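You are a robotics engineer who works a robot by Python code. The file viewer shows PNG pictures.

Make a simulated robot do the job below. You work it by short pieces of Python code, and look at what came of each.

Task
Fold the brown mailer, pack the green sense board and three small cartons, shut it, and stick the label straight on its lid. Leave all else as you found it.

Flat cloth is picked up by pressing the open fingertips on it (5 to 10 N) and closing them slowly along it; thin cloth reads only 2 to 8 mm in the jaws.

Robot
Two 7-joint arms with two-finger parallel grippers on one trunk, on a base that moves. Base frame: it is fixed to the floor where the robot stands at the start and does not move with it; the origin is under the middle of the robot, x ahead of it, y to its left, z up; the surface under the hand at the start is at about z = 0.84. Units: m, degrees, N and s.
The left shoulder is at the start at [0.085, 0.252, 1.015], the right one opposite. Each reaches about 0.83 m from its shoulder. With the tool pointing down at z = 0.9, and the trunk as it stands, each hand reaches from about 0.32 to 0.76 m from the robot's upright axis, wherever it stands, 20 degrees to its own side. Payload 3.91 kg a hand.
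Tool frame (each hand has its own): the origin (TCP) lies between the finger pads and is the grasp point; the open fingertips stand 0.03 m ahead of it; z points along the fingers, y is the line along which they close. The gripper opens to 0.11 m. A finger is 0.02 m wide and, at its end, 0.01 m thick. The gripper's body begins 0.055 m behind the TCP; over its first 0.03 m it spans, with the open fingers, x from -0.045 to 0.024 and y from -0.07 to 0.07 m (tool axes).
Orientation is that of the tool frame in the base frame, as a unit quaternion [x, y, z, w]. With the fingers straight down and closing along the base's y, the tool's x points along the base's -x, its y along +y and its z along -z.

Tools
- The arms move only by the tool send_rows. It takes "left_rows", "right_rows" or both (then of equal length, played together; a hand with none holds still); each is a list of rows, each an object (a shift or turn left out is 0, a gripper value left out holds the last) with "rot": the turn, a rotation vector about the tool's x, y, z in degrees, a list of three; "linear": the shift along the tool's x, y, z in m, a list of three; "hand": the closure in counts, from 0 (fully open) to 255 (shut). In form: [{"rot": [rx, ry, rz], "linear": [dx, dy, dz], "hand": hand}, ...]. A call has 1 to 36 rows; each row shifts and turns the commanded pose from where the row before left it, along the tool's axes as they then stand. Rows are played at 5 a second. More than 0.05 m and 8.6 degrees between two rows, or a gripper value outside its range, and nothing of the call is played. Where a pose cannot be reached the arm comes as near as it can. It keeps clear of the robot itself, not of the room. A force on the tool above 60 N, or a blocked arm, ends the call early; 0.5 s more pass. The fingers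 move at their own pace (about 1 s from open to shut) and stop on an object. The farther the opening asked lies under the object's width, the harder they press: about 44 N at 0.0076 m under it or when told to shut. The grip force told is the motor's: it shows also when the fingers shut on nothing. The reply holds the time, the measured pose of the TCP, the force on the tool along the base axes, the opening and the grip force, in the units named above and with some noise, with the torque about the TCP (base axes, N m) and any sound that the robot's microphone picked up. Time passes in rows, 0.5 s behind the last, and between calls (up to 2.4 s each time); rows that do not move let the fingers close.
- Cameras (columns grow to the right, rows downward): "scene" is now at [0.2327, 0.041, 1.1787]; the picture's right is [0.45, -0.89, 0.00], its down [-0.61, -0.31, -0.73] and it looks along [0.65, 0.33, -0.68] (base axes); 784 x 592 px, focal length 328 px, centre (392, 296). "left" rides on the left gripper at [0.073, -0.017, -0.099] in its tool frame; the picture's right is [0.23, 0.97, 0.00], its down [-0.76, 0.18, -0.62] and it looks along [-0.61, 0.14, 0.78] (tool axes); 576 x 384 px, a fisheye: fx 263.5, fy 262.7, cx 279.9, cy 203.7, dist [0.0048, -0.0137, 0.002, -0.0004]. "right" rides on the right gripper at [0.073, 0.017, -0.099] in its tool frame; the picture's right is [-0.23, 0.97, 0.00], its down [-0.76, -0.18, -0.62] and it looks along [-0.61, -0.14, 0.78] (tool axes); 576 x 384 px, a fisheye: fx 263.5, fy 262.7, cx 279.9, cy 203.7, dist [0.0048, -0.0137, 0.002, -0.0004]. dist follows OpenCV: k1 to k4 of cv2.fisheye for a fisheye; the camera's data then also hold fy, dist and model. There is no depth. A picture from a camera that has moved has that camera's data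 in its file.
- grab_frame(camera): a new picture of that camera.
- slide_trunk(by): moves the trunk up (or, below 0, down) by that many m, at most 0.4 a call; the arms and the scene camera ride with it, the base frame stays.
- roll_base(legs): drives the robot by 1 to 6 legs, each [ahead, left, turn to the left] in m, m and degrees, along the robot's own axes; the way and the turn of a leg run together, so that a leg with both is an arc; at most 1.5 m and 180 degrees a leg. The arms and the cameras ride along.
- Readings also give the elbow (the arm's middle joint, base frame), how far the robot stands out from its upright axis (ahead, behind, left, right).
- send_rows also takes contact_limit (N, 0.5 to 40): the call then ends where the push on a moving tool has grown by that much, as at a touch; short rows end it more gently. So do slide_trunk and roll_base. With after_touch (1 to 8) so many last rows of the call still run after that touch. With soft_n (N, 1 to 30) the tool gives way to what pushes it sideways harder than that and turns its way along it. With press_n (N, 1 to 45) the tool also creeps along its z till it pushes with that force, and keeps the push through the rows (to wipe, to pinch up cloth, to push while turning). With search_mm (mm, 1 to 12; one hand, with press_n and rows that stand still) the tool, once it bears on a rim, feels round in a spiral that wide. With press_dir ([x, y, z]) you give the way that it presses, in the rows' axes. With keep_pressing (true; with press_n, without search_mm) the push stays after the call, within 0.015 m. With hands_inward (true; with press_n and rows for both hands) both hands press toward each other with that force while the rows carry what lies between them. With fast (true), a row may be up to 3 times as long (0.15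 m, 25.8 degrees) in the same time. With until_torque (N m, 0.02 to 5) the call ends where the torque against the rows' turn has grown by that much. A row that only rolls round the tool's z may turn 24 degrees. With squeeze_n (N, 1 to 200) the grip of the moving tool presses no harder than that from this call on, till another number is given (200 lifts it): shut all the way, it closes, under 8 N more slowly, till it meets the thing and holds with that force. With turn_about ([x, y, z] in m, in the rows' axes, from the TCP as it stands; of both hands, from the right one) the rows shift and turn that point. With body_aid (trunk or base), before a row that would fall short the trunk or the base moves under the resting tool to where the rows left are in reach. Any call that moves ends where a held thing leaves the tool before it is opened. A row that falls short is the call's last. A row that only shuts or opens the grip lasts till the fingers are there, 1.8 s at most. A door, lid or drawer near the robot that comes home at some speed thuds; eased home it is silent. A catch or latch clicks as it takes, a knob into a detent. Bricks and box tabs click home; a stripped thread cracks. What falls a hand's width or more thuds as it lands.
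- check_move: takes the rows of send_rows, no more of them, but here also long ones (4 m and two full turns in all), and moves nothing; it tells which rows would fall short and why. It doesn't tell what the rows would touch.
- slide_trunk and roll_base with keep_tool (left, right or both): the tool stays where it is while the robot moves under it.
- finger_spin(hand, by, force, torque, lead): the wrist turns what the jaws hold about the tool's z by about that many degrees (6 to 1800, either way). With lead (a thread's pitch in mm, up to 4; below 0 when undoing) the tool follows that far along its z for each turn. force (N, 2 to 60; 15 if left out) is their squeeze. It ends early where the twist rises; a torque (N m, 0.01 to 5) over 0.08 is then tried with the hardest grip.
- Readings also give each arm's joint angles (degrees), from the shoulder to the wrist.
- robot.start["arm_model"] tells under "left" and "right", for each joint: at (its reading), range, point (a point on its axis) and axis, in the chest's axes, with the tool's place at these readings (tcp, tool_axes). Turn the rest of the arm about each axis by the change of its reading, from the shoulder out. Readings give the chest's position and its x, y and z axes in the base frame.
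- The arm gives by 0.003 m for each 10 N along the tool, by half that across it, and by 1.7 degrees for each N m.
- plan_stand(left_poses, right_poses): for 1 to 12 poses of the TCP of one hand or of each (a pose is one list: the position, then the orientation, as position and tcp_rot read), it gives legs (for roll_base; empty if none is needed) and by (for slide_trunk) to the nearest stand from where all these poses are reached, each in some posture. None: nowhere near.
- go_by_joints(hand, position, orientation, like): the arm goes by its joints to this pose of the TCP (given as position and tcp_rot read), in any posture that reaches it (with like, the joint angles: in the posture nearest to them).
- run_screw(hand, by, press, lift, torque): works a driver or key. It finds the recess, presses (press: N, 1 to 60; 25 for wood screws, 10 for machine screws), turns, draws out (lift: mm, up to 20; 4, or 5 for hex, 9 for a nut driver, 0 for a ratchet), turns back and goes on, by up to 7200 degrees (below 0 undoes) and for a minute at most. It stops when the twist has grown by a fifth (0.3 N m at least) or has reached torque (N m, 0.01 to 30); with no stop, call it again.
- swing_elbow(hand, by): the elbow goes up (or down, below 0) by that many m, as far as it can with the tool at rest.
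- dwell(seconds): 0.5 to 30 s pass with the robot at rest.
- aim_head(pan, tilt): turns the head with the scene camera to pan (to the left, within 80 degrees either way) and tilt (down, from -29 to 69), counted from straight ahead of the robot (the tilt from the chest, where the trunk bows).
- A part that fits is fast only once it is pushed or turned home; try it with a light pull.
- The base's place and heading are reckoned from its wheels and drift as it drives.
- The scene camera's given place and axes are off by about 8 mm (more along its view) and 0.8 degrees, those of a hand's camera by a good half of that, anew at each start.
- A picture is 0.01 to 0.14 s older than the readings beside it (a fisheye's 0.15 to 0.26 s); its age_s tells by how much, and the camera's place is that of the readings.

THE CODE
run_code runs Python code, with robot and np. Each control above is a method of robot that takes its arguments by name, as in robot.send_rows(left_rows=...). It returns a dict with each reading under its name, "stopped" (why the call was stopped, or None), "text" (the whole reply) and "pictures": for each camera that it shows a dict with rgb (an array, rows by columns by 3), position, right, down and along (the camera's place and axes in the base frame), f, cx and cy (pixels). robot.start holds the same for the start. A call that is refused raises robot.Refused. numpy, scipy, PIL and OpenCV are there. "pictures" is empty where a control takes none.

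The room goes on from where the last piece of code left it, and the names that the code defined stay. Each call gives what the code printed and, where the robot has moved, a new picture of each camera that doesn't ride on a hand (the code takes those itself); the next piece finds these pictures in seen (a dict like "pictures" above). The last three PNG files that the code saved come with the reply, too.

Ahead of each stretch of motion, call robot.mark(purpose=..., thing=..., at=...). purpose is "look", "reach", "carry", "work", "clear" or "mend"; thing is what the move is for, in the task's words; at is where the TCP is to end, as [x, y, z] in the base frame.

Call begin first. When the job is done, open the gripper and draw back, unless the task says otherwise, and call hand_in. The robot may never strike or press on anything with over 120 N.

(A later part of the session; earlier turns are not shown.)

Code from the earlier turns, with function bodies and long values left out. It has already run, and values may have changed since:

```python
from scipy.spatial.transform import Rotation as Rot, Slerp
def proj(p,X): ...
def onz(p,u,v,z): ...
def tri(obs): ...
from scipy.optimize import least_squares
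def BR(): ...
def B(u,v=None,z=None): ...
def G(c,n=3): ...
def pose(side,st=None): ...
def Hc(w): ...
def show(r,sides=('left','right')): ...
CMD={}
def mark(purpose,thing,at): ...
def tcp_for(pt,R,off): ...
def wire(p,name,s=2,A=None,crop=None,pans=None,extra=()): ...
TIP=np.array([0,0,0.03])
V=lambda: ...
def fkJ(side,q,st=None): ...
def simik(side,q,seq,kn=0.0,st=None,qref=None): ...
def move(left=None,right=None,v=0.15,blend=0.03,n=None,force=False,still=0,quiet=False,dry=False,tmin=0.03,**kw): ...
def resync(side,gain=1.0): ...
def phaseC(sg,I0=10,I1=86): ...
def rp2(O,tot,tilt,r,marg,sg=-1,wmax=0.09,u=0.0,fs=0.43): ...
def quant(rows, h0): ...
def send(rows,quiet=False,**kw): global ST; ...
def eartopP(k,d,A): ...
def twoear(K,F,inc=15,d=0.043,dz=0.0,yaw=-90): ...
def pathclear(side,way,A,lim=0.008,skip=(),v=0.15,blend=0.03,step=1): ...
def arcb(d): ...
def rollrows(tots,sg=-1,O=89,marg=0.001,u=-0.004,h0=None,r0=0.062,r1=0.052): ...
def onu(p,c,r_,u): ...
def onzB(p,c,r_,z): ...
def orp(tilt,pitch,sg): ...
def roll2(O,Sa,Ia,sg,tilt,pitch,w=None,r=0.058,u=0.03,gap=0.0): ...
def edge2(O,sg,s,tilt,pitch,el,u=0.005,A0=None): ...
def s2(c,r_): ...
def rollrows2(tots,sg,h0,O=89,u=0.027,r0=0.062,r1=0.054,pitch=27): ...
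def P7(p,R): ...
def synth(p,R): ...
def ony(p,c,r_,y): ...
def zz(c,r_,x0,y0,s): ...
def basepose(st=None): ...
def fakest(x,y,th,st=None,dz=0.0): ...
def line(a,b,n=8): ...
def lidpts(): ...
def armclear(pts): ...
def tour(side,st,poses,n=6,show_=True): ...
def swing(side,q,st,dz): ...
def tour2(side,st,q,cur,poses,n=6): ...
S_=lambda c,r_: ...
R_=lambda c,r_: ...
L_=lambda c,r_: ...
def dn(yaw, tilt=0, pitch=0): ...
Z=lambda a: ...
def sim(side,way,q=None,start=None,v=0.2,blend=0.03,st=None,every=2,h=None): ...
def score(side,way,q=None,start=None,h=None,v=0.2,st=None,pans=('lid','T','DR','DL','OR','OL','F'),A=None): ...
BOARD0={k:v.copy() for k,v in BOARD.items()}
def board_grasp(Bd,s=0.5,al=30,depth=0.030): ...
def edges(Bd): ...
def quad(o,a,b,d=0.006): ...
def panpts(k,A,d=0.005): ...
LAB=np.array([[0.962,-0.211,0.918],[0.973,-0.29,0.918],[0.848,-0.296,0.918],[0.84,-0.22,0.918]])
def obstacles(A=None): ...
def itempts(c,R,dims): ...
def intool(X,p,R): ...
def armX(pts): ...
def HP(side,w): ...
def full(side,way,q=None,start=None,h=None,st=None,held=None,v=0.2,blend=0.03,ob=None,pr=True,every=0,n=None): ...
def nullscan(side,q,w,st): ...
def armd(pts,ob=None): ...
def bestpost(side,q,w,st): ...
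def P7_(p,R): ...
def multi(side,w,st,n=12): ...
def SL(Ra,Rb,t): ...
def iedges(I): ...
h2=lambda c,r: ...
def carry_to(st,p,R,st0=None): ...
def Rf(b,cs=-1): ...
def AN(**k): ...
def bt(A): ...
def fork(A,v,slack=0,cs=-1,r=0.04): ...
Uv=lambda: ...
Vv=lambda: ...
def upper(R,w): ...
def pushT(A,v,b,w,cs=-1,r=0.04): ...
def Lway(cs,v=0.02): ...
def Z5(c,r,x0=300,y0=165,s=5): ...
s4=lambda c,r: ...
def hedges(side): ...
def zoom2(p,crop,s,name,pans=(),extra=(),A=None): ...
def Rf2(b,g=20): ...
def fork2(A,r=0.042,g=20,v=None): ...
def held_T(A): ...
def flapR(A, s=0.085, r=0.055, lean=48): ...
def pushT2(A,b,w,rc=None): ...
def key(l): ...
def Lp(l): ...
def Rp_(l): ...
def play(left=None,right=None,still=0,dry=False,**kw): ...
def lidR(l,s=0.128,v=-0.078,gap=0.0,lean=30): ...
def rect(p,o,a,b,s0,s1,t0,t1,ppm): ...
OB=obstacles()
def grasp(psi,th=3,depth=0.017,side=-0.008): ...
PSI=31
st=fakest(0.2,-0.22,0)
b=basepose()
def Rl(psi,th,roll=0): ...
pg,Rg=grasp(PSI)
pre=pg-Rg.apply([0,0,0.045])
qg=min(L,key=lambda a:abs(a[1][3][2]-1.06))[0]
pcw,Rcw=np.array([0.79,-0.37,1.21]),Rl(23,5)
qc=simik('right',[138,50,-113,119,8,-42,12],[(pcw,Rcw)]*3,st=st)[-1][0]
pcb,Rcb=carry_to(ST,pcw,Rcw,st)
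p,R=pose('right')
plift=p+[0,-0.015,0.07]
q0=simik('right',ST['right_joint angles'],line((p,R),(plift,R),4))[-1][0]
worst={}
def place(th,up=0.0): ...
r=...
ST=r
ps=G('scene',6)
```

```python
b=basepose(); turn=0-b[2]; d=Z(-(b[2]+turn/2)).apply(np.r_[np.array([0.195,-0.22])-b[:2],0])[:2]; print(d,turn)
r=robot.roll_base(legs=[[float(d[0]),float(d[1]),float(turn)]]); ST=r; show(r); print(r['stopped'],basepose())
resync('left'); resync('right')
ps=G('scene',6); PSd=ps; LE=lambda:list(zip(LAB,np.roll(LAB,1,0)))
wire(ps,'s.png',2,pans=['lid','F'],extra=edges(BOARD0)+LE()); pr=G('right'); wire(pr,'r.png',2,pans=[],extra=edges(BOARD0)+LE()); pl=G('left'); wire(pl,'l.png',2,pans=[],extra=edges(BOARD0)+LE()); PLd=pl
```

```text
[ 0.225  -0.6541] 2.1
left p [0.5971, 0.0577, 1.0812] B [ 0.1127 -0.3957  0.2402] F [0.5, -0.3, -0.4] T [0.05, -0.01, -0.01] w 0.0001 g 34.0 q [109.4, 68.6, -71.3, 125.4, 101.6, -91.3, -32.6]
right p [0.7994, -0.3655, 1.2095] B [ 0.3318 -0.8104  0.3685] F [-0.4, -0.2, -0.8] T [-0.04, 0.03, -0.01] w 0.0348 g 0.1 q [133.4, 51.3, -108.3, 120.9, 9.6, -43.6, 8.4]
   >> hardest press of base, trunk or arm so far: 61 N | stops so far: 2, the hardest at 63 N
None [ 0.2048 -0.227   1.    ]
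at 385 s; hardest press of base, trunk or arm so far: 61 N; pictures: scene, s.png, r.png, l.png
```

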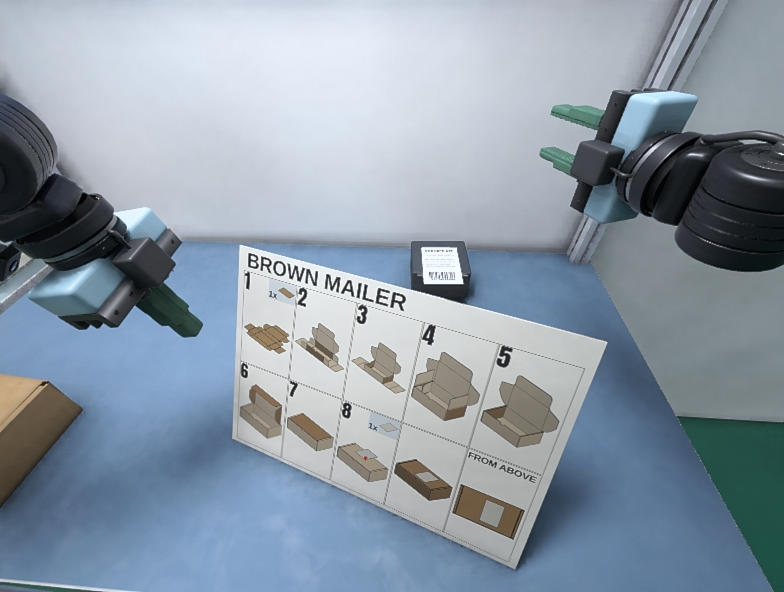

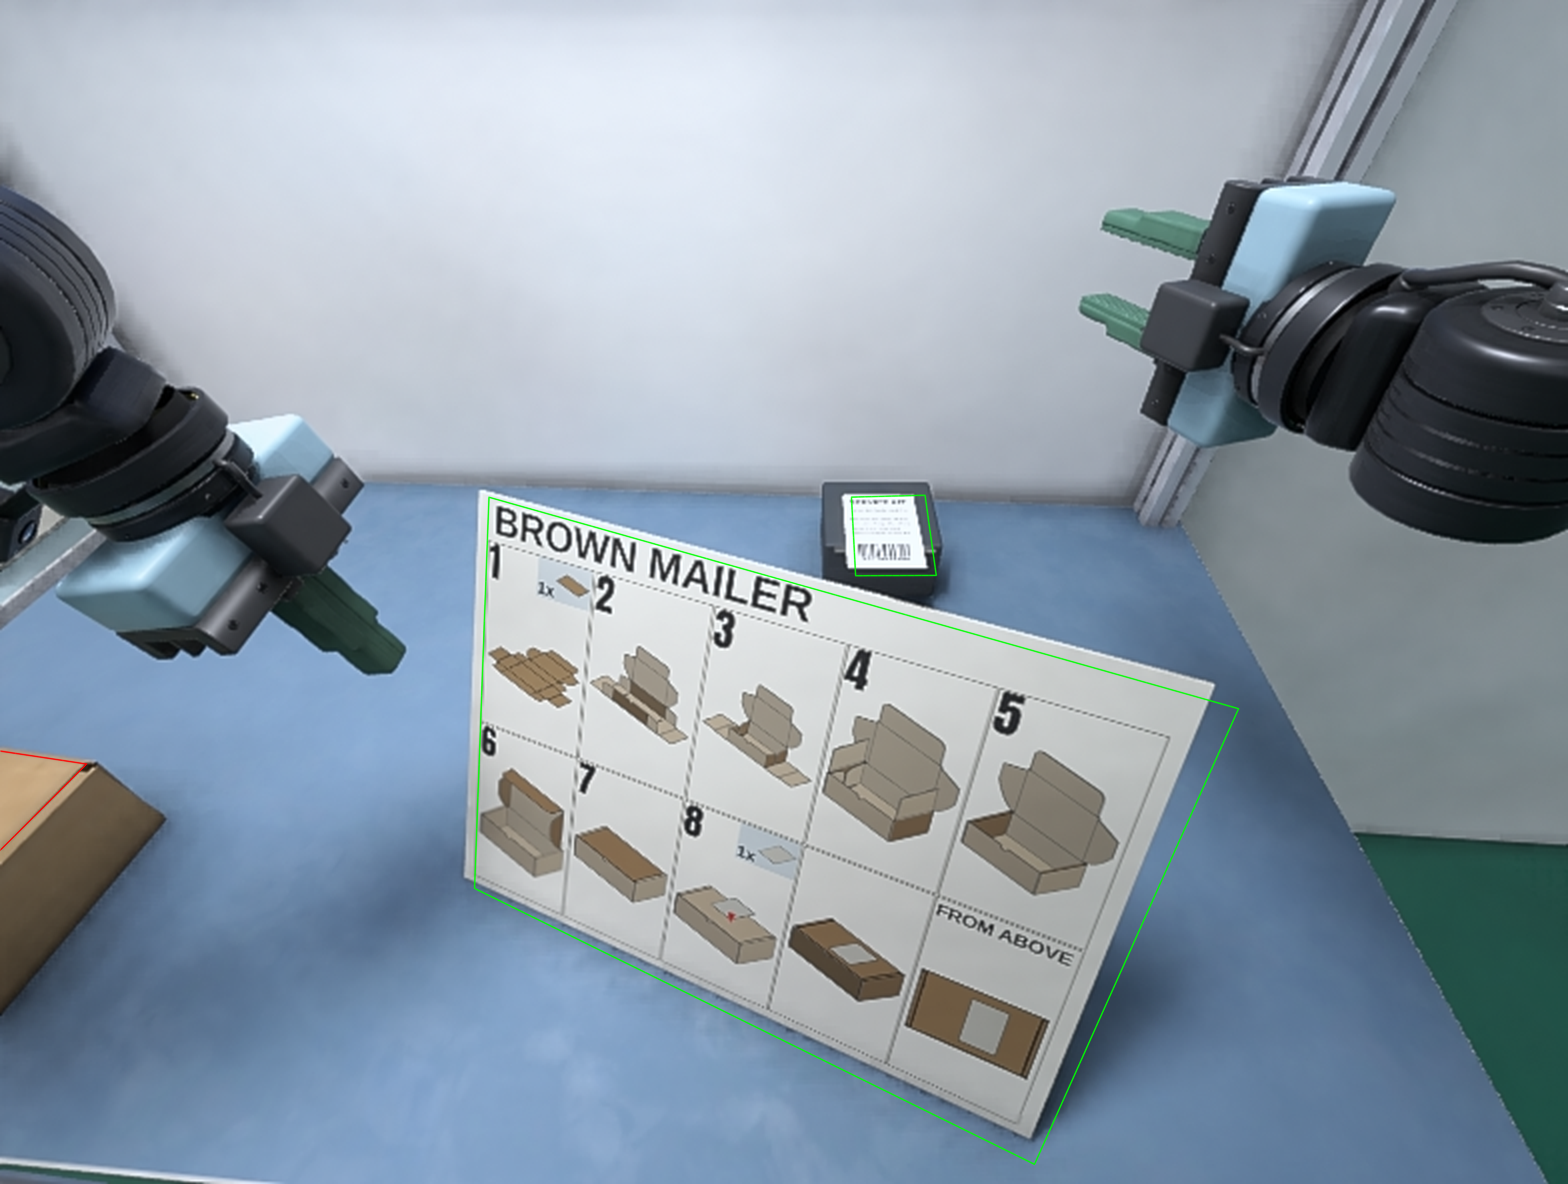

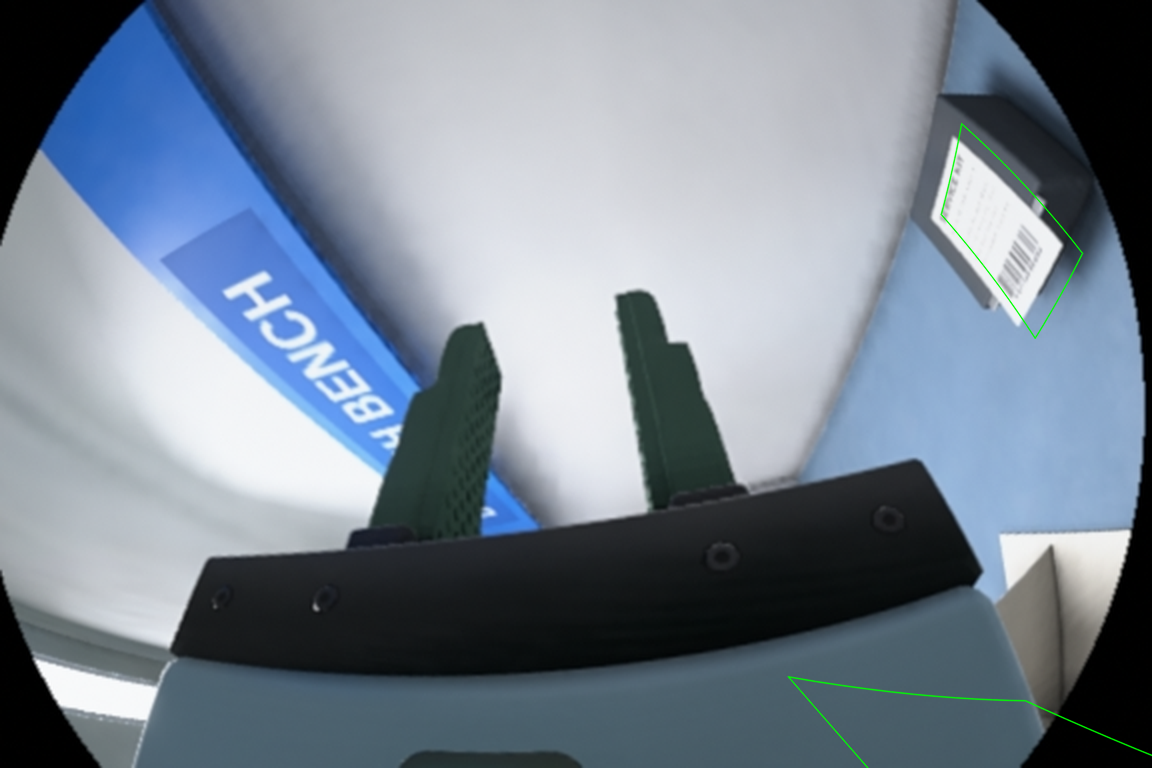

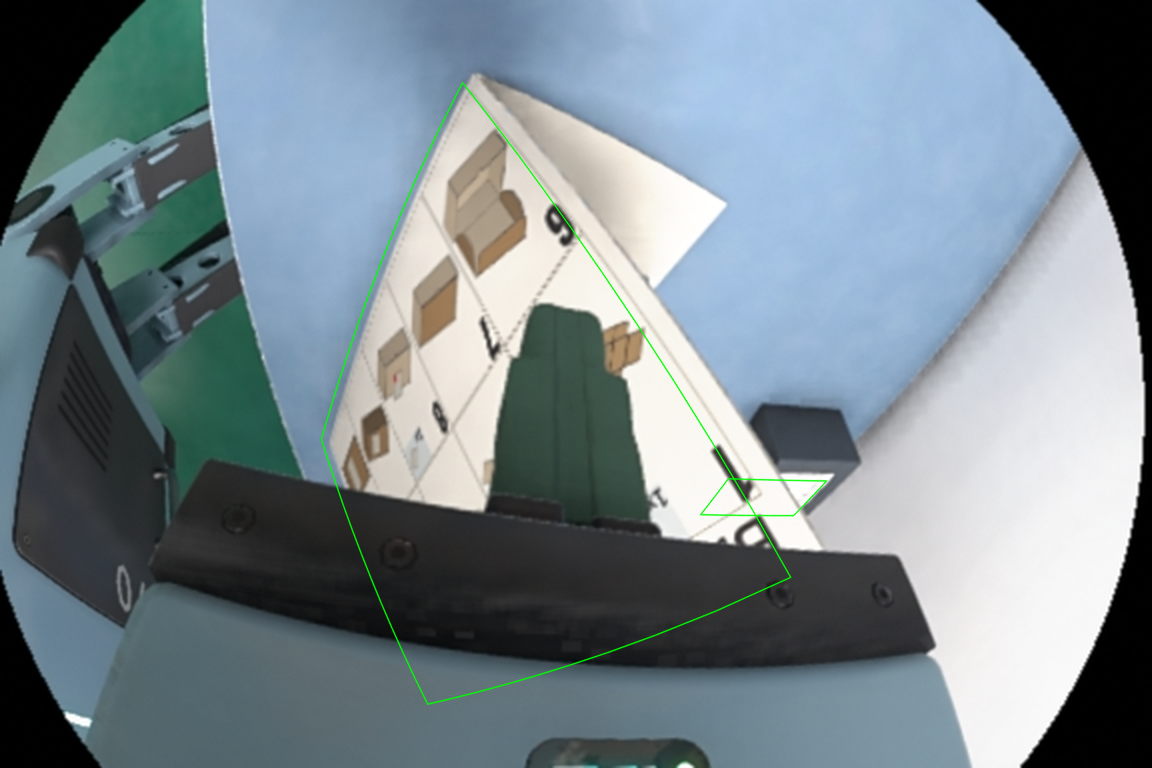

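```python
obs=[(0,1,(479,490)),(1,1,(1215,684)),(0,0,(464,877)),(1,0,(1033,1137))]
def Bd_(x): Q=Z(x[2]); return dict(o=BOARD0['o']+[x[0],x[1],0],a=Q.apply(BOARD0['a']),b=Q.apply(BOARD0['b']))
f=lambda x:np.concatenate([proj(ps,Bd_(x)['o']+s*Bd_(x)['a']+t*Bd_(x)['b'])[0]-h2(*c) for s,t,c in obs])
s=least_squares(f,[0,0,0.]); print(s.x,s.fun.round(1)); BOARD=Bd_(s.x)
print('plate corner',onz(pr,*h2(999,533),0.844),onz(pl,*h2(727,205),0.844),onz(pr,*h2(1052,546),0.844))
zoom2(ps,(400,230,485,300),13,'s.png'); zoom2(pr,(445,35,560,175),8,'r.png')
```

```text
[0.0039 0.0047 1.184 ] [ 0.5  0.7  0.1 -0.3  3.2  2.5 -3.1 -0.2]
plate corner [0.7409 0.0177 0.844 ] [0.7387 0.0112 0.844 ] [ 0.7059 -0.061   0.844 ]
at 385 s; hardest press of base, trunk or arm so far: 61 N; pictures: s.png, r.png
```

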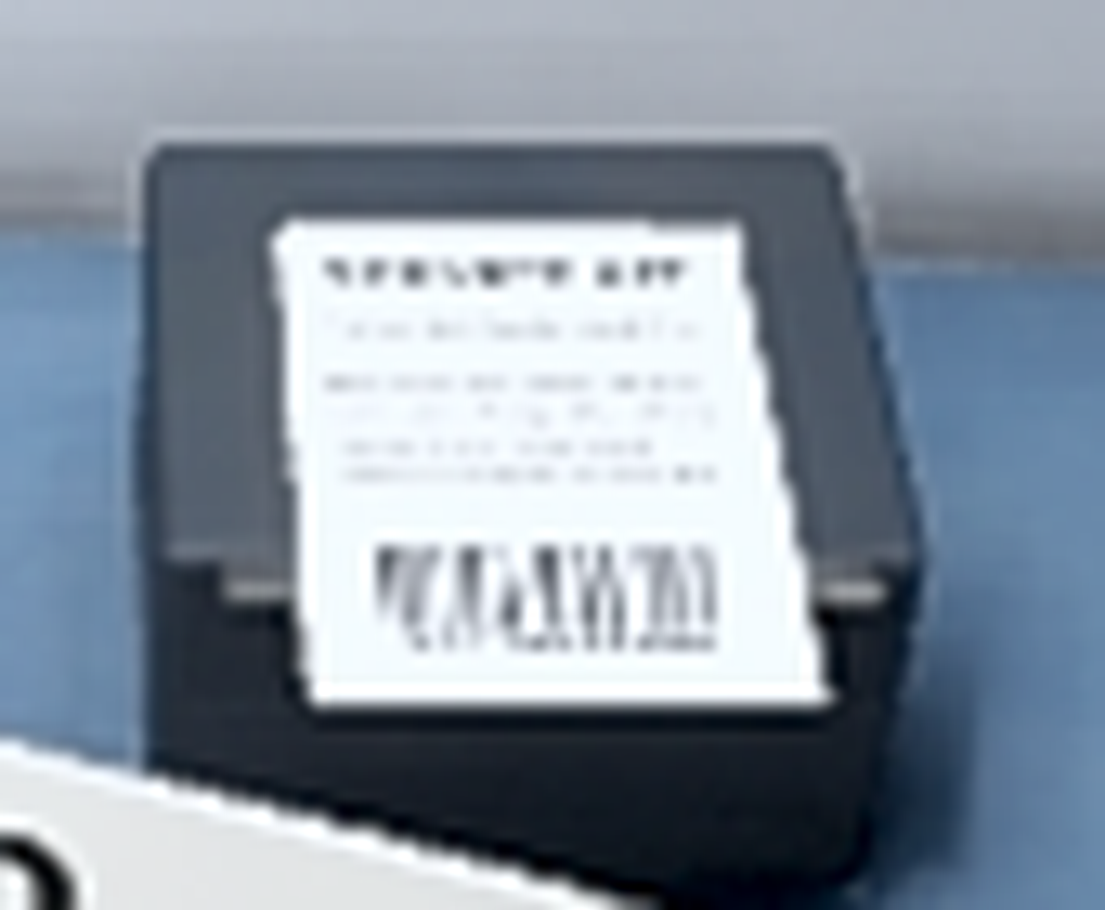

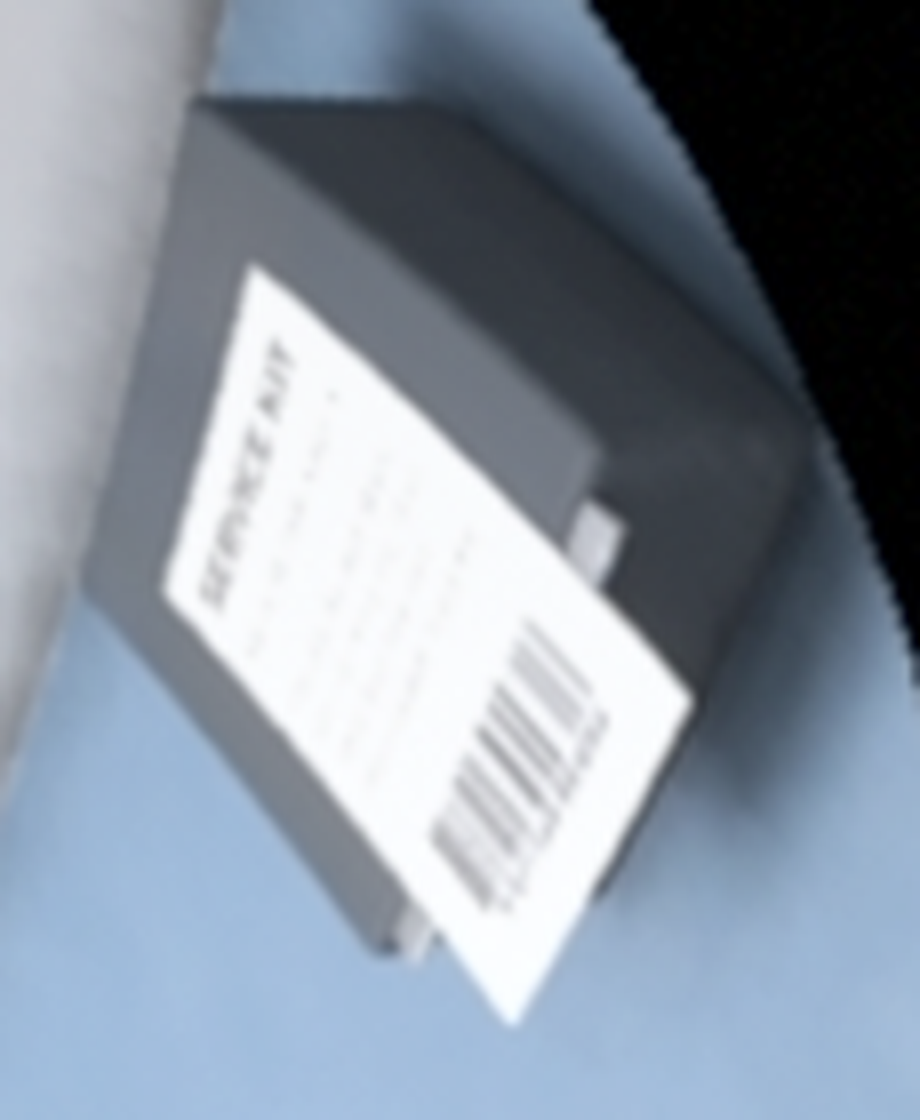

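```python
zs=lambda c,r:((c+0.5)/13+400-0.5,(r+0.5)/13+230-0.5); zr=lambda c,r:((c+0.5)/8+445-0.5,(r+0.5)/8+35-0.5)
P={}
for nm,a,b_ in[('BL',(276,226),(163,592)),('BR',(740,228),(252,263)),('FR',(830,704),(694,703)),('FL',(312,704),(513,1026)),('lipR',(884,602),(627,525)),('lipL',(228,602),(418,962)),('topFR',(912,558),(603,447)),('topFL',(163,560),(378,953)),('topBR',(835,148),(193,100))]:
    X,e=tri([(ps,)+zs(*a),(pr,)+zr(*b_)]); P[nm]=X; print(nm,X.round(4),np.round(e,4))
LAB=np.array([P[k] for k in('BL','BR','FR','FL')]); print([round(float(np.linalg.norm(LAB[i]-LAB[(i+1)%4])),4) for i in range(4)])
e=LAB[0]+LAB[1]-LAB[2]-LAB[3]; LY=np.degrees(np.arctan2(e[1],e[0])); LF=(LAB[2]+LAB[3])/2; print(LY,LF)
DISP=dict(x=(P['topFL'][0]-0.008,P['topBR'][0]),y=(P['topFR'][1],P['topFL'][1]+0.005),z=LF[2]-0.002); OB=obstacles()
pg,Rg=grasp(PSI); pre=pg-Rg.apply([0,0,0.045])
way=[(np.array([0.805,-0.385,1.12]),SL(pose('right')[1],Rg,0.4)),(np.array([0.81,-0.365,0.99]),Rg),(pre+[0,-0.012,0.012],Rg),(pre,Rg)]
full('right',way,blend=0.035,every=1)
```

```text
BL [ 0.9684 -0.2006  0.9179] [0.002 0.002]
BR [ 0.9749 -0.2776  0.9181] [0.0019 0.0019]
FR [ 0.8602 -0.2879  0.917 ] [0.0017 0.0017]
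FL [ 0.8544 -0.2115  0.916 ] [0.0021 0.0021]
lipR [ 0.8869 -0.2976  0.9141] [0.0015 0.0015]
lipL [ 0.8777 -0.1977  0.9147] [0.0024 0.0024]
topFR [ 0.8984 -0.3029  0.9127] [0.0009 0.0009]
topFL [ 0.8871 -0.1873  0.9133] [0.0017 0.0017]
topBR [ 1.0021 -0.2948  0.9157] [0.0016 0.0016]
[0.0773, 0.1152, 0.0766, 0.1146]
5.306671723842217 [ 0.8573 -0.2497  0.9165]
    0 [ 0.8   -0.368  1.196] [ 131.   52. -108.  121.    7.  -42.    9.] elb [ 0.48 -0.72  1.25] {}
    1 [ 0.802 -0.375  1.168] [ 126.   54. -108.  120.   -0.  -40.   12.] elb [ 0.48 -0.72  1.23] {}
    2 [ 0.804 -0.382  1.13 ] [ 119.   55. -107.  119.  -10.  -36.   16.] elb [ 0.48 -0.73  1.2 ] {}
    3 [ 0.806 -0.381  1.092] [ 112.   55. -105.  116.  -20.  -33.   20.] elb [ 0.48 -0.73  1.18] {}
    4 [ 0.808 -0.375  1.054] [ 104.   54. -102.  113.  -31.  -31.   26.] elb [ 0.48 -0.72  1.15] {}
    5 [ 0.809 -0.369  1.015] [ 96.  52. -99. 109. -42. -29.  32.] elb [ 0.48 -0.72  1.12] {}
    6 [ 0.811 -0.355  0.98 ] [ 90.  49. -97. 104. -50. -28.  37.] elb [ 0.49 -0.7   1.09] {}
    7 [ 0.813 -0.33   0.952] [ 87.  44. -97. 100. -53. -30.  37.] elb [ 0.5  -0.68  1.07] {'hand-disp': 35}
    8 [ 0.814 -0.31   0.931] [ 85.  40. -97.  96. -55. -32.  38.] elb [ 0.51 -0.66  1.06] {'arm-board': 38, 'hand-disp': 21, 'arm-bench': 38}
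    9 [ 0.815 -0.3    0.921] [ 84.  38. -97.  95. -56. -32.  38.] elb [ 0.51 -0.65  1.05] {'arm-board': 28, 'hand-board': 31, 'hand-disp': 22, 'arm-bench': 28}
right 10 rows {'arm-board': (28, 9), 'hand-board': (31, 9), 'arm-bench': (28, 9), 'hand-disp': (21, 8)} jm 23 err 0.000 q [ 84.  38. -97.  95. -56. -32.  38.] elb [ 0.51 -0.65  1.05]
at 385 s; hardest press of base, trunk or arm so far: 61 N; pictures: none, as the robot has not moved
```

```python
pg,Rg=grasp(PSI,th=3.5,depth=0.014); pre=pg-Rg.apply([0,0,0.036])+[0,-0.004,0]
way=[(np.array([0.805,-0.385,1.12]),SL(pose('right')[1],Rg,0.4)),(np.array([0.812,-0.365,0.99]),Rg),(pre+[0,-0.012,0.014],Rg),(pre,Rg)]
full('right',way,blend=0.035)
mark('reach','label',pg)
r=move(right=way,v=0.13,blend=0.035,tmin=0.02,force=True,still=1)
pr=G('right',5); wire(pr,'r.png',2,pans=[],extra=LE()+hedges('right')[:24]); ps=G('scene',4); zoom2(ps,(380,220,620,380),5,'s.png',extra=LE()+edges(BOARD))
```

```text
right 10 rows {'arm-board': (30, 9), 'hand-board': (33, 9), 'arm-bench': (29, 9), 'hand-disp': (17, 8)} jm 23 err 0.000 q [ 84.  38. -96.  94. -55. -31.  38.] elb [ 0.51 -0.65  1.05]
right p [0.8203, -0.3012, 0.9208] B [ 0.3501 -0.7453  0.0798] F [0.4, 0.2, 0.2] T [0.0, 0.02, 0.01] w 0.0348 g 0.0 q [84.3, 37.8, -96.3, 93.7, -55.2, -31.3, 38.4]
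   >> right joints allow a turn about the tool's z of: [320.0, -240.0] | hardest press of base, trunk or arm so far: 61 N | stops so far: 2, the hardest at 63 N
   err right [ 1.5 -1.7 -0.2] mm [ 0.2  0.1 -0.1] elbow [0.5118, -0.6535, 1.0486]
at 389 s; hardest press of base, trunk or arm so far: 61 N; pictures: scene, r.png, s.png
```

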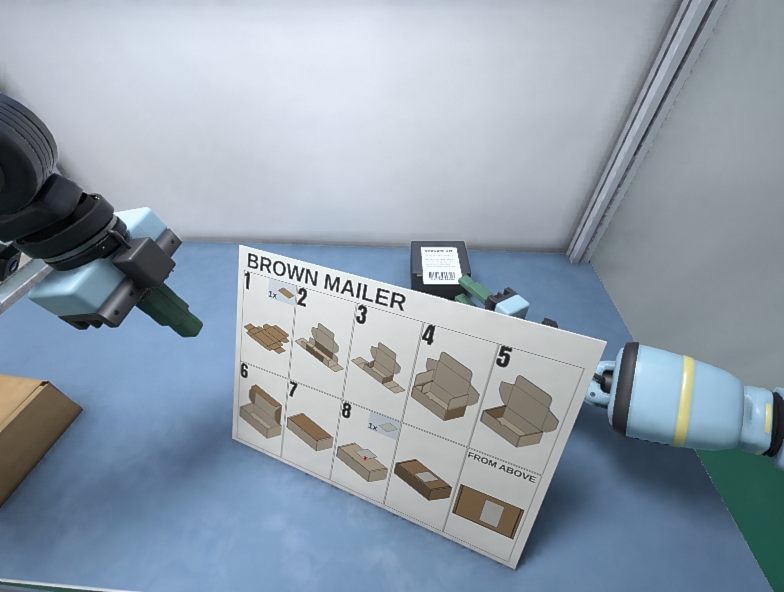

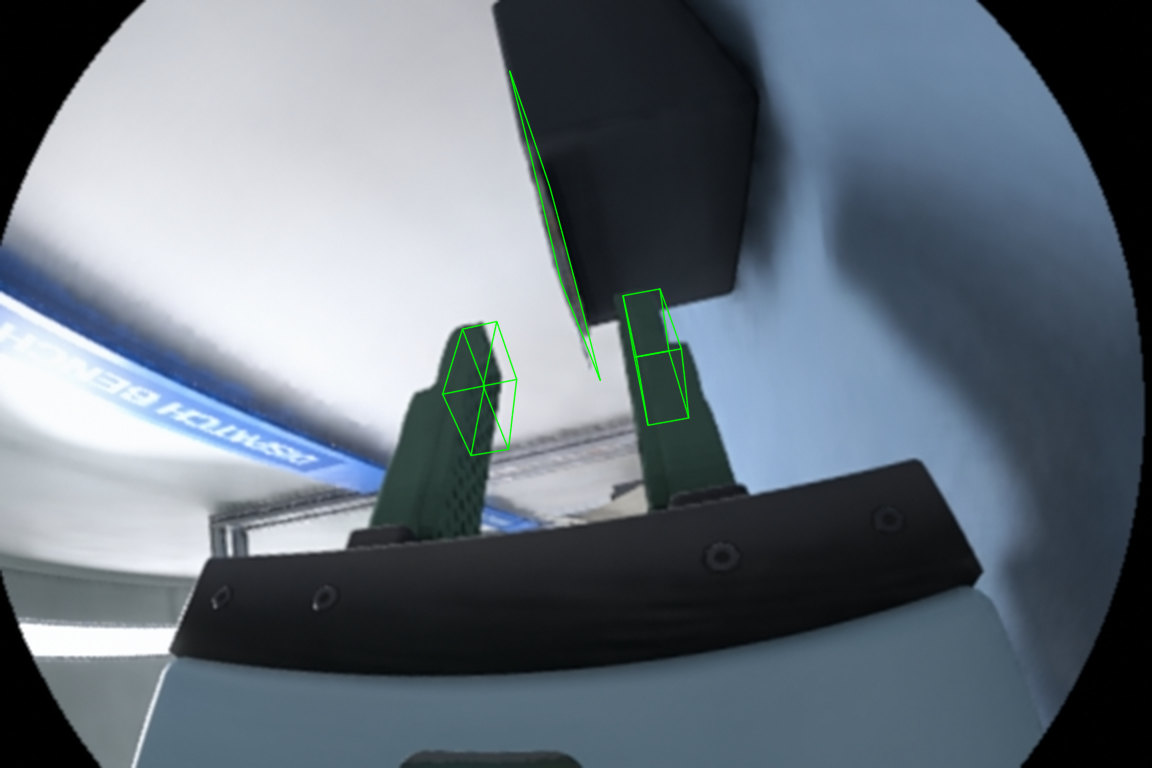

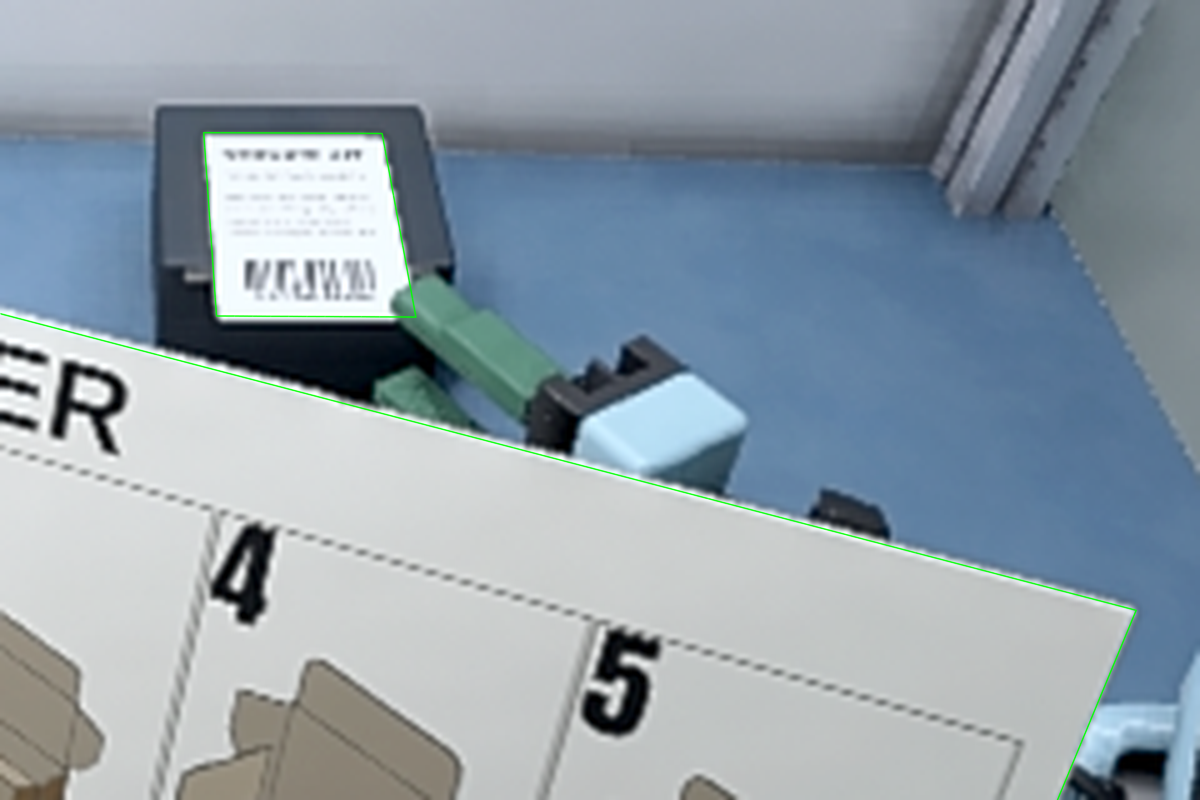

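```python
r=move(right=[(pg,Rg,Hc(0.024))],v=0.05,tmin=0.02,force=True,still=2)
pr=G('right',6); zoom2(pr,(200,70,370,270),6,'r.png',extra=LE()+hedges('right')[:24]); zoom2(pr,(200,70,370,270),6,'r2.png'); ps=G('scene',4); zoom2(ps,(400,230,520,330),9,'s.png',extra=hedges('right')[:24])
```

```text
right p [0.8482, -0.2738, 0.9202] B [ 0.3769 -0.7168  0.0792] F [-0.3, 0.5, 0.0] T [0.0, 0.0, -0.01] w 0.0239 g 0.1 q [84.4, 31.4, -94.6, 85.6, -55.8, -28.8, 39.7]
   >> right joints allow a turn about the tool's z of: [320.0, -240.0] | hardest press of base, trunk or arm so far: 61 N | stops so far: 2, the hardest at 63 N
   err right [0.4 0.3 1.1] mm [0.2 0.  0. ] elbow [0.5299, -0.6204, 1.0482]
at 391 s; hardest press of base, trunk or arm so far: 61 N; pictures: scene, r.png, r2.png, s.png
```

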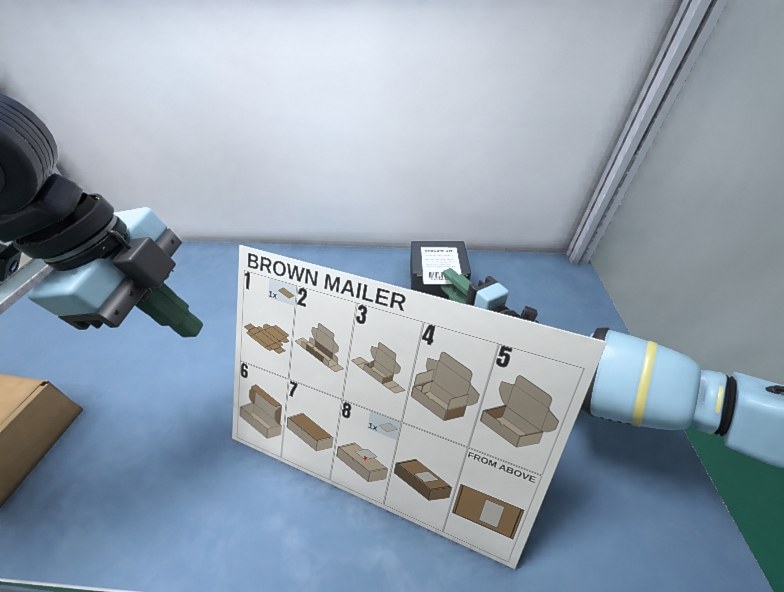

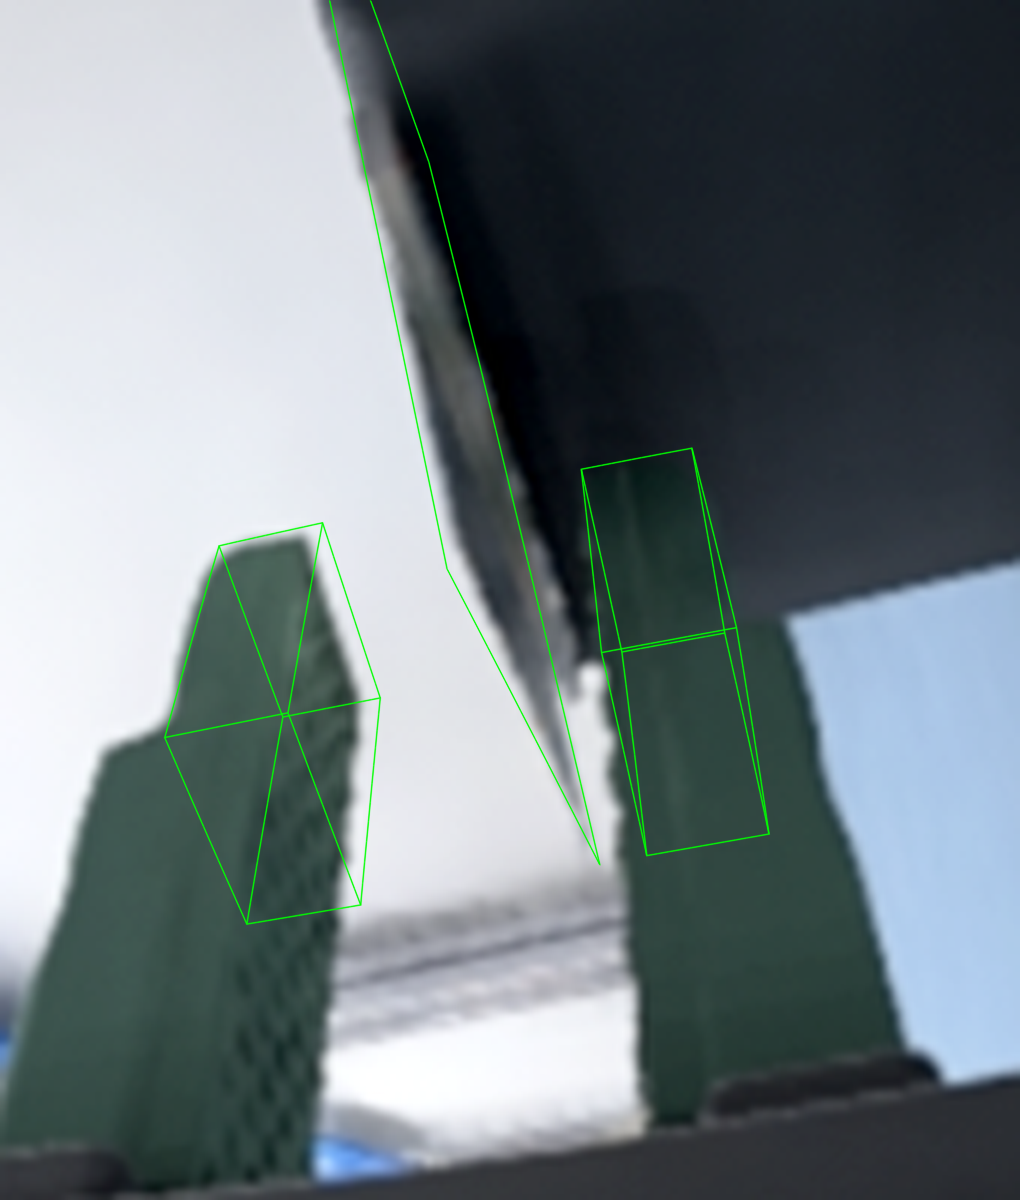

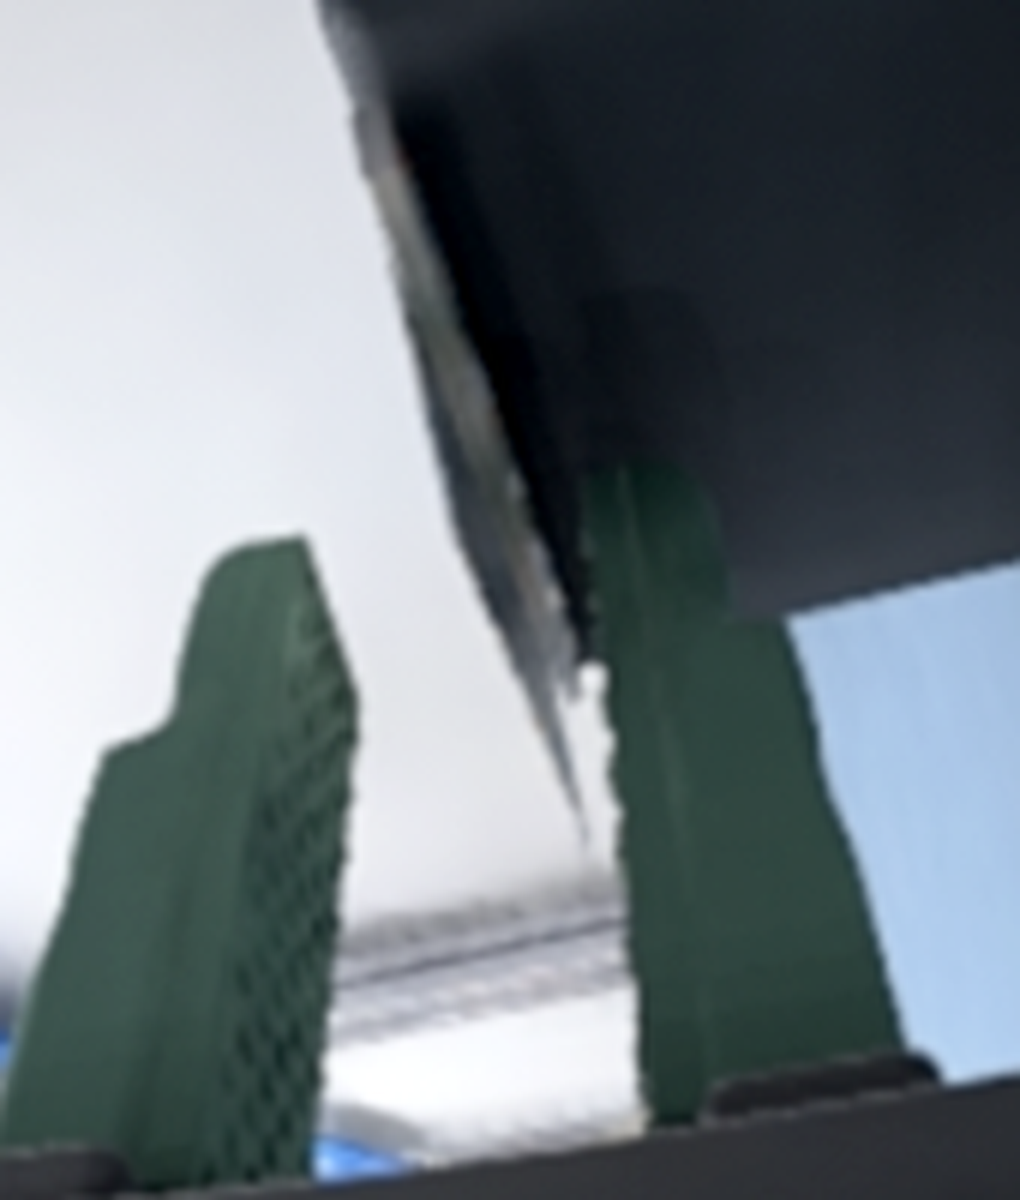

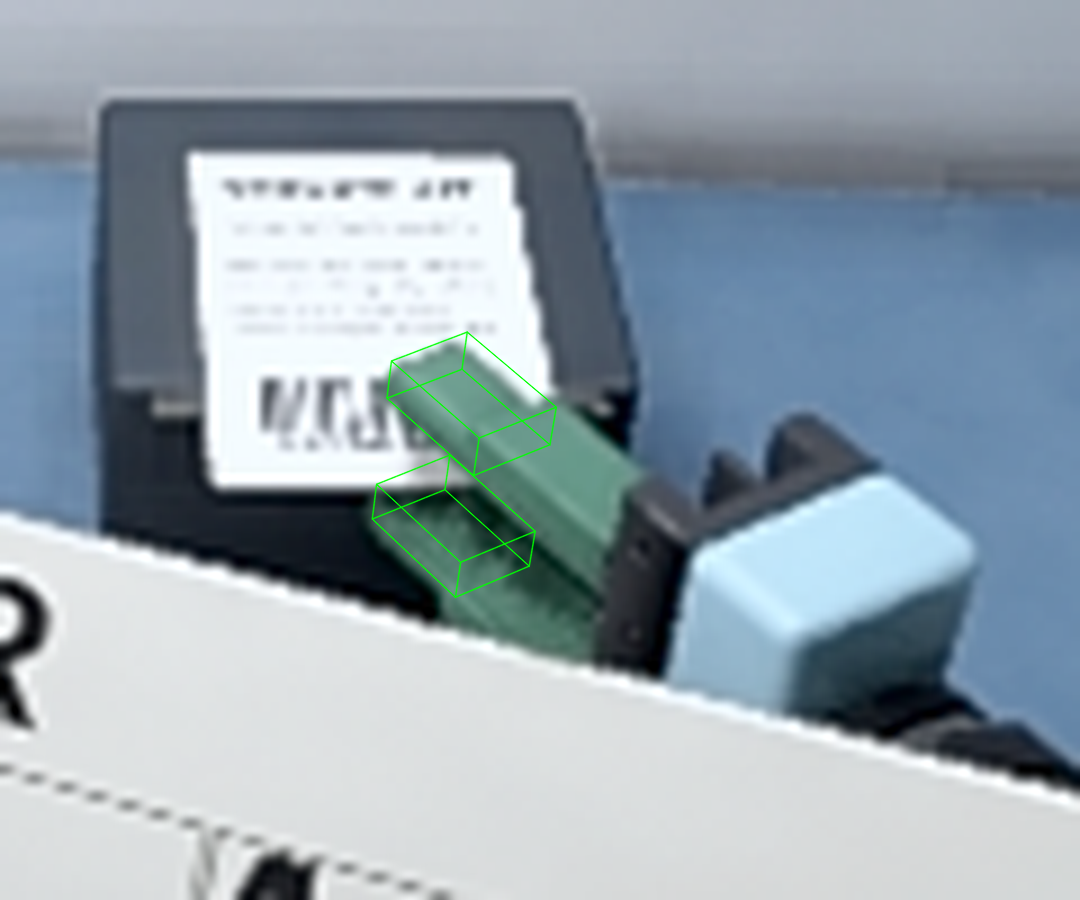

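```python
r=send({'right_rows':[{'linear':[0,0,0],'hand':255},{'linear':[0,0,0]},{'linear':[0,0,0]},{'linear':[0,0,0]}]},squeeze_n=40)
print(r['right_mean force'],r['text'][-400:])
pr=G('right',6); zoom2(pr,(200,30,370,270),5,'r2.png'); ps=G('scene',4); zoom2(ps,(400,230,520,330),9,'s.png',extra=LE())
```

```text
right p [0.8482, -0.2738, 0.9202] B [ 0.3769 -0.7168  0.0792] F [0.5, 0.3, 0.4] T [-0.11, -0.03, 0.0] w 0.0001 g 44.6 q [84.5, 31.4, -94.7, 85.6, -55.6, -28.8, 39.5]
   >> right joints allow a turn about the tool's z of: [320.0, -240.0] | hardest press of base, trunk or arm so far: 61 N | stops so far: 2, the hardest at 63 N
[-0.37, -0.05, -0.1] l's z of: [320.0, -240.0]
trunk travel left (down, up): [-0.443, 0.071]
robot x, y, heading: [0.2048, -0.2272, 1.0]
stands out: [0.671, 0.28, 0.623, 0.47]
chest position: [0.2383, -0.2261, 1.1907]
chest axes: [[0.9291, 0.0197, -0.3692], [-0.0212, 0.9998, 0.0], [0.3691, 0.0078, 0.9293]]
head pan, tilt: [4.9, 44.9]
hardest press of base, trunk or arm so far: 61 N
stops so far: 2, the hardest at 63 N
at 392 s; hardest press of base, trunk or arm so far: 61 N; pictures: scene, r2.png, s.png
```

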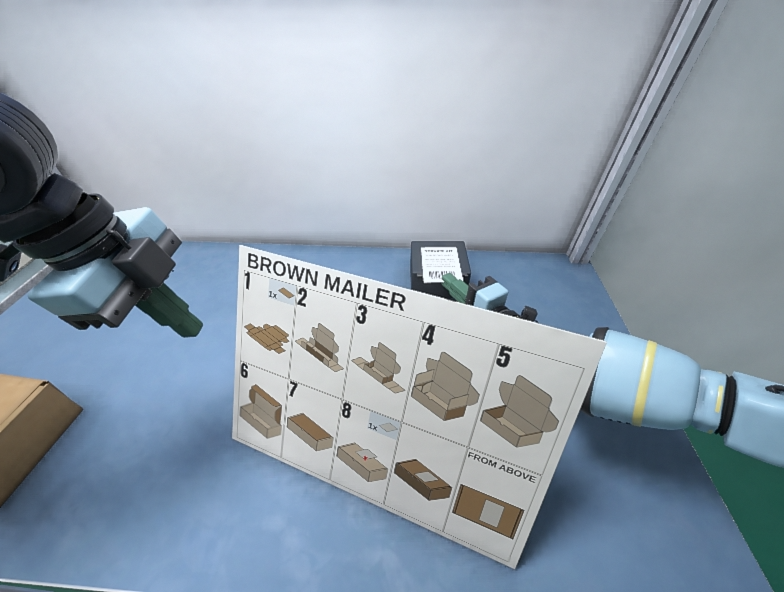

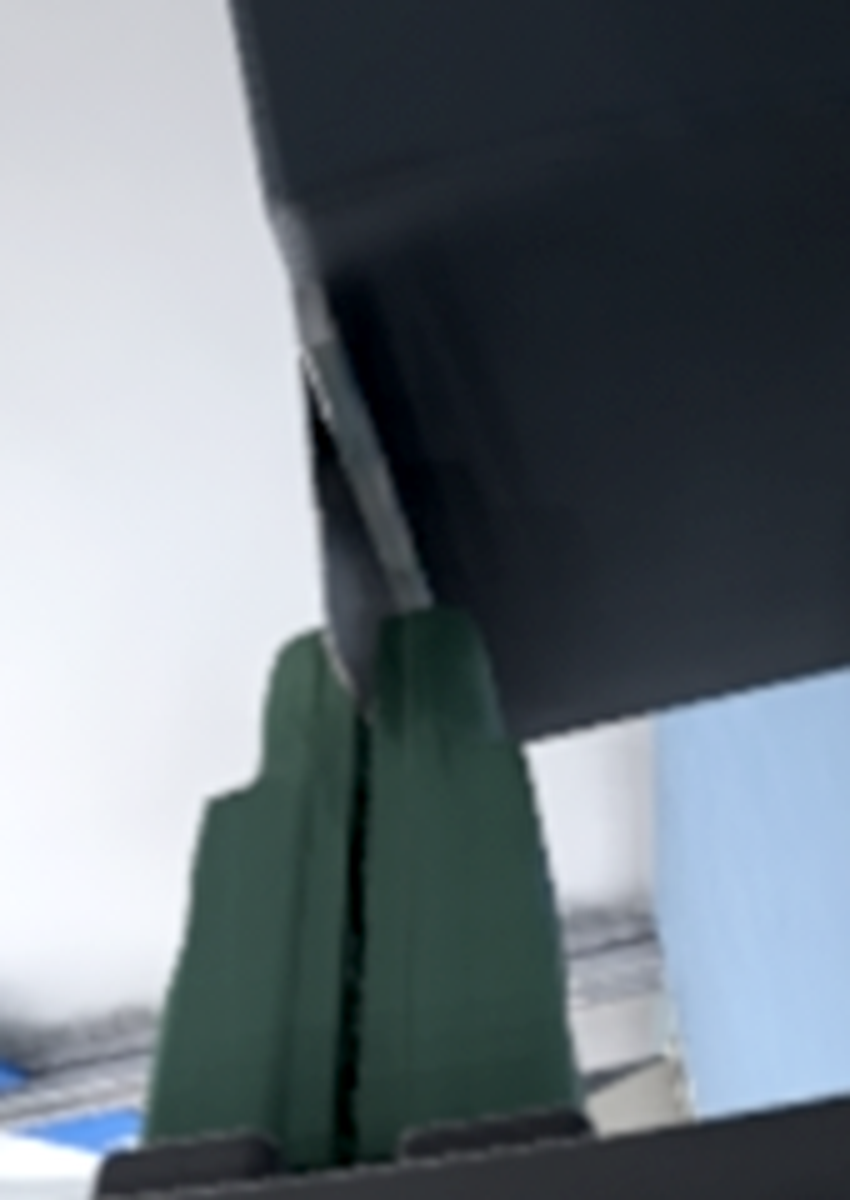

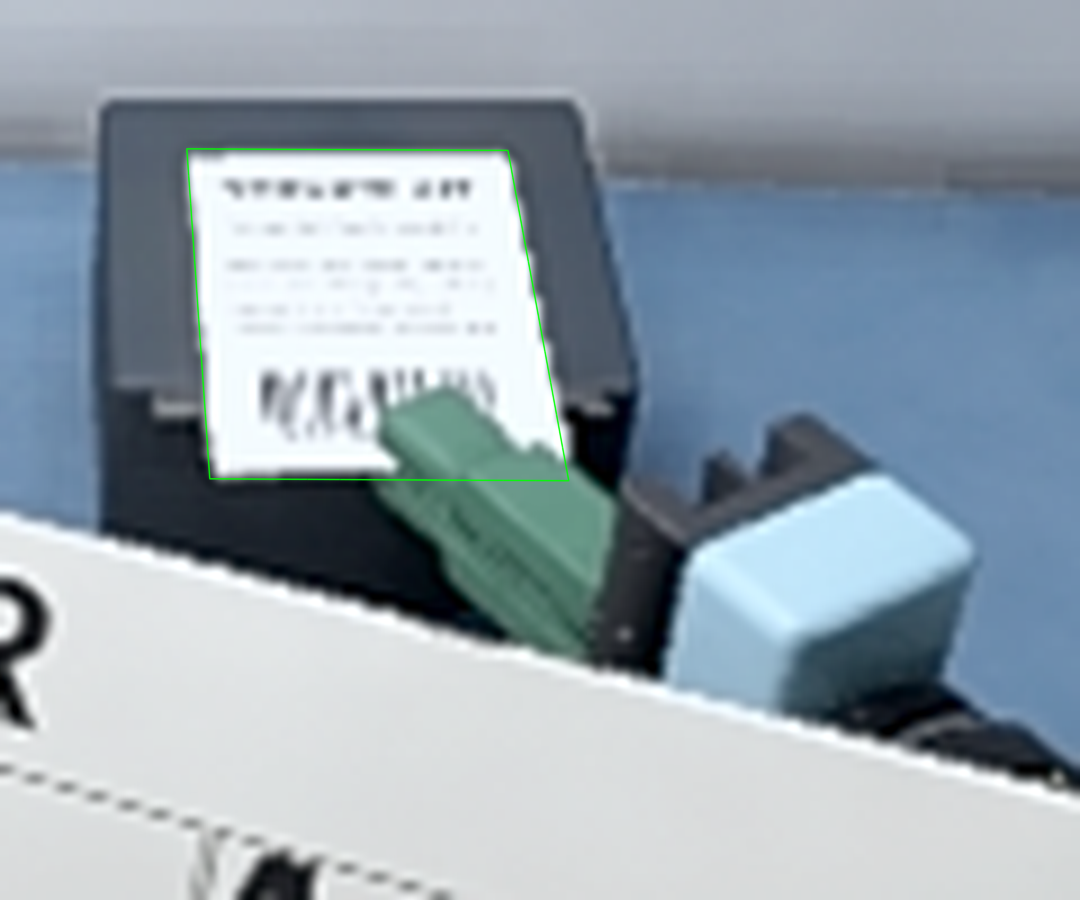

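```python
resync('right'); p,R=CMD['right']; pP,RP=p.copy(),R; LAB0=LAB.copy()
mark('carry','label',B(-0.07,-0.04,0.10))
r=move(right=[(p+[0.001,0,0.028],R)],v=0.025,tmin=0.02,force=True,still=2,contact_limit=5)
print(r['right_mean force'],[l for l in r['text'].split('\n') if 'sound' in l.lower() or 'heard' in l.lower()])
pr=G('right',6); zoom2(pr,(170,0,400,270),4.5,'r2.png'); ps=G('scene',4); zoom2(ps,(400,215,520,330),9,'s.png',extra=LE()); pl=G('left'); zoom2(pl,(360,180,450,280),9,'l.png')
```

```text
right p [0.8495, -0.2716, 0.9474] B [ 0.3781 -0.7146  0.1064] F [-0.6, 0.0, -0.8] T [-0.02, 0.0, 0.0] w 0.0001 g 43.5 q [87.7, 32.8, -95.1, 89.1, -48.8, -28.9, 34.8]
   >> right joints allow a turn about the tool's z of: [310.0, -240.0] | hardest press of base, trunk or arm so far: 61 N | stops so far: 2, the hardest at 63 N
   err right [ 0.2  2.2 -0.8] mm [ 0.1 -0.  -0. ] elbow [0.5358, -0.6289, 1.0626]
[0.57, -0.17, 0.33] []
at 394 s; hardest press of base, trunk or arm so far: 61 N; pictures: scene, r2.png, s.png, l.png
```

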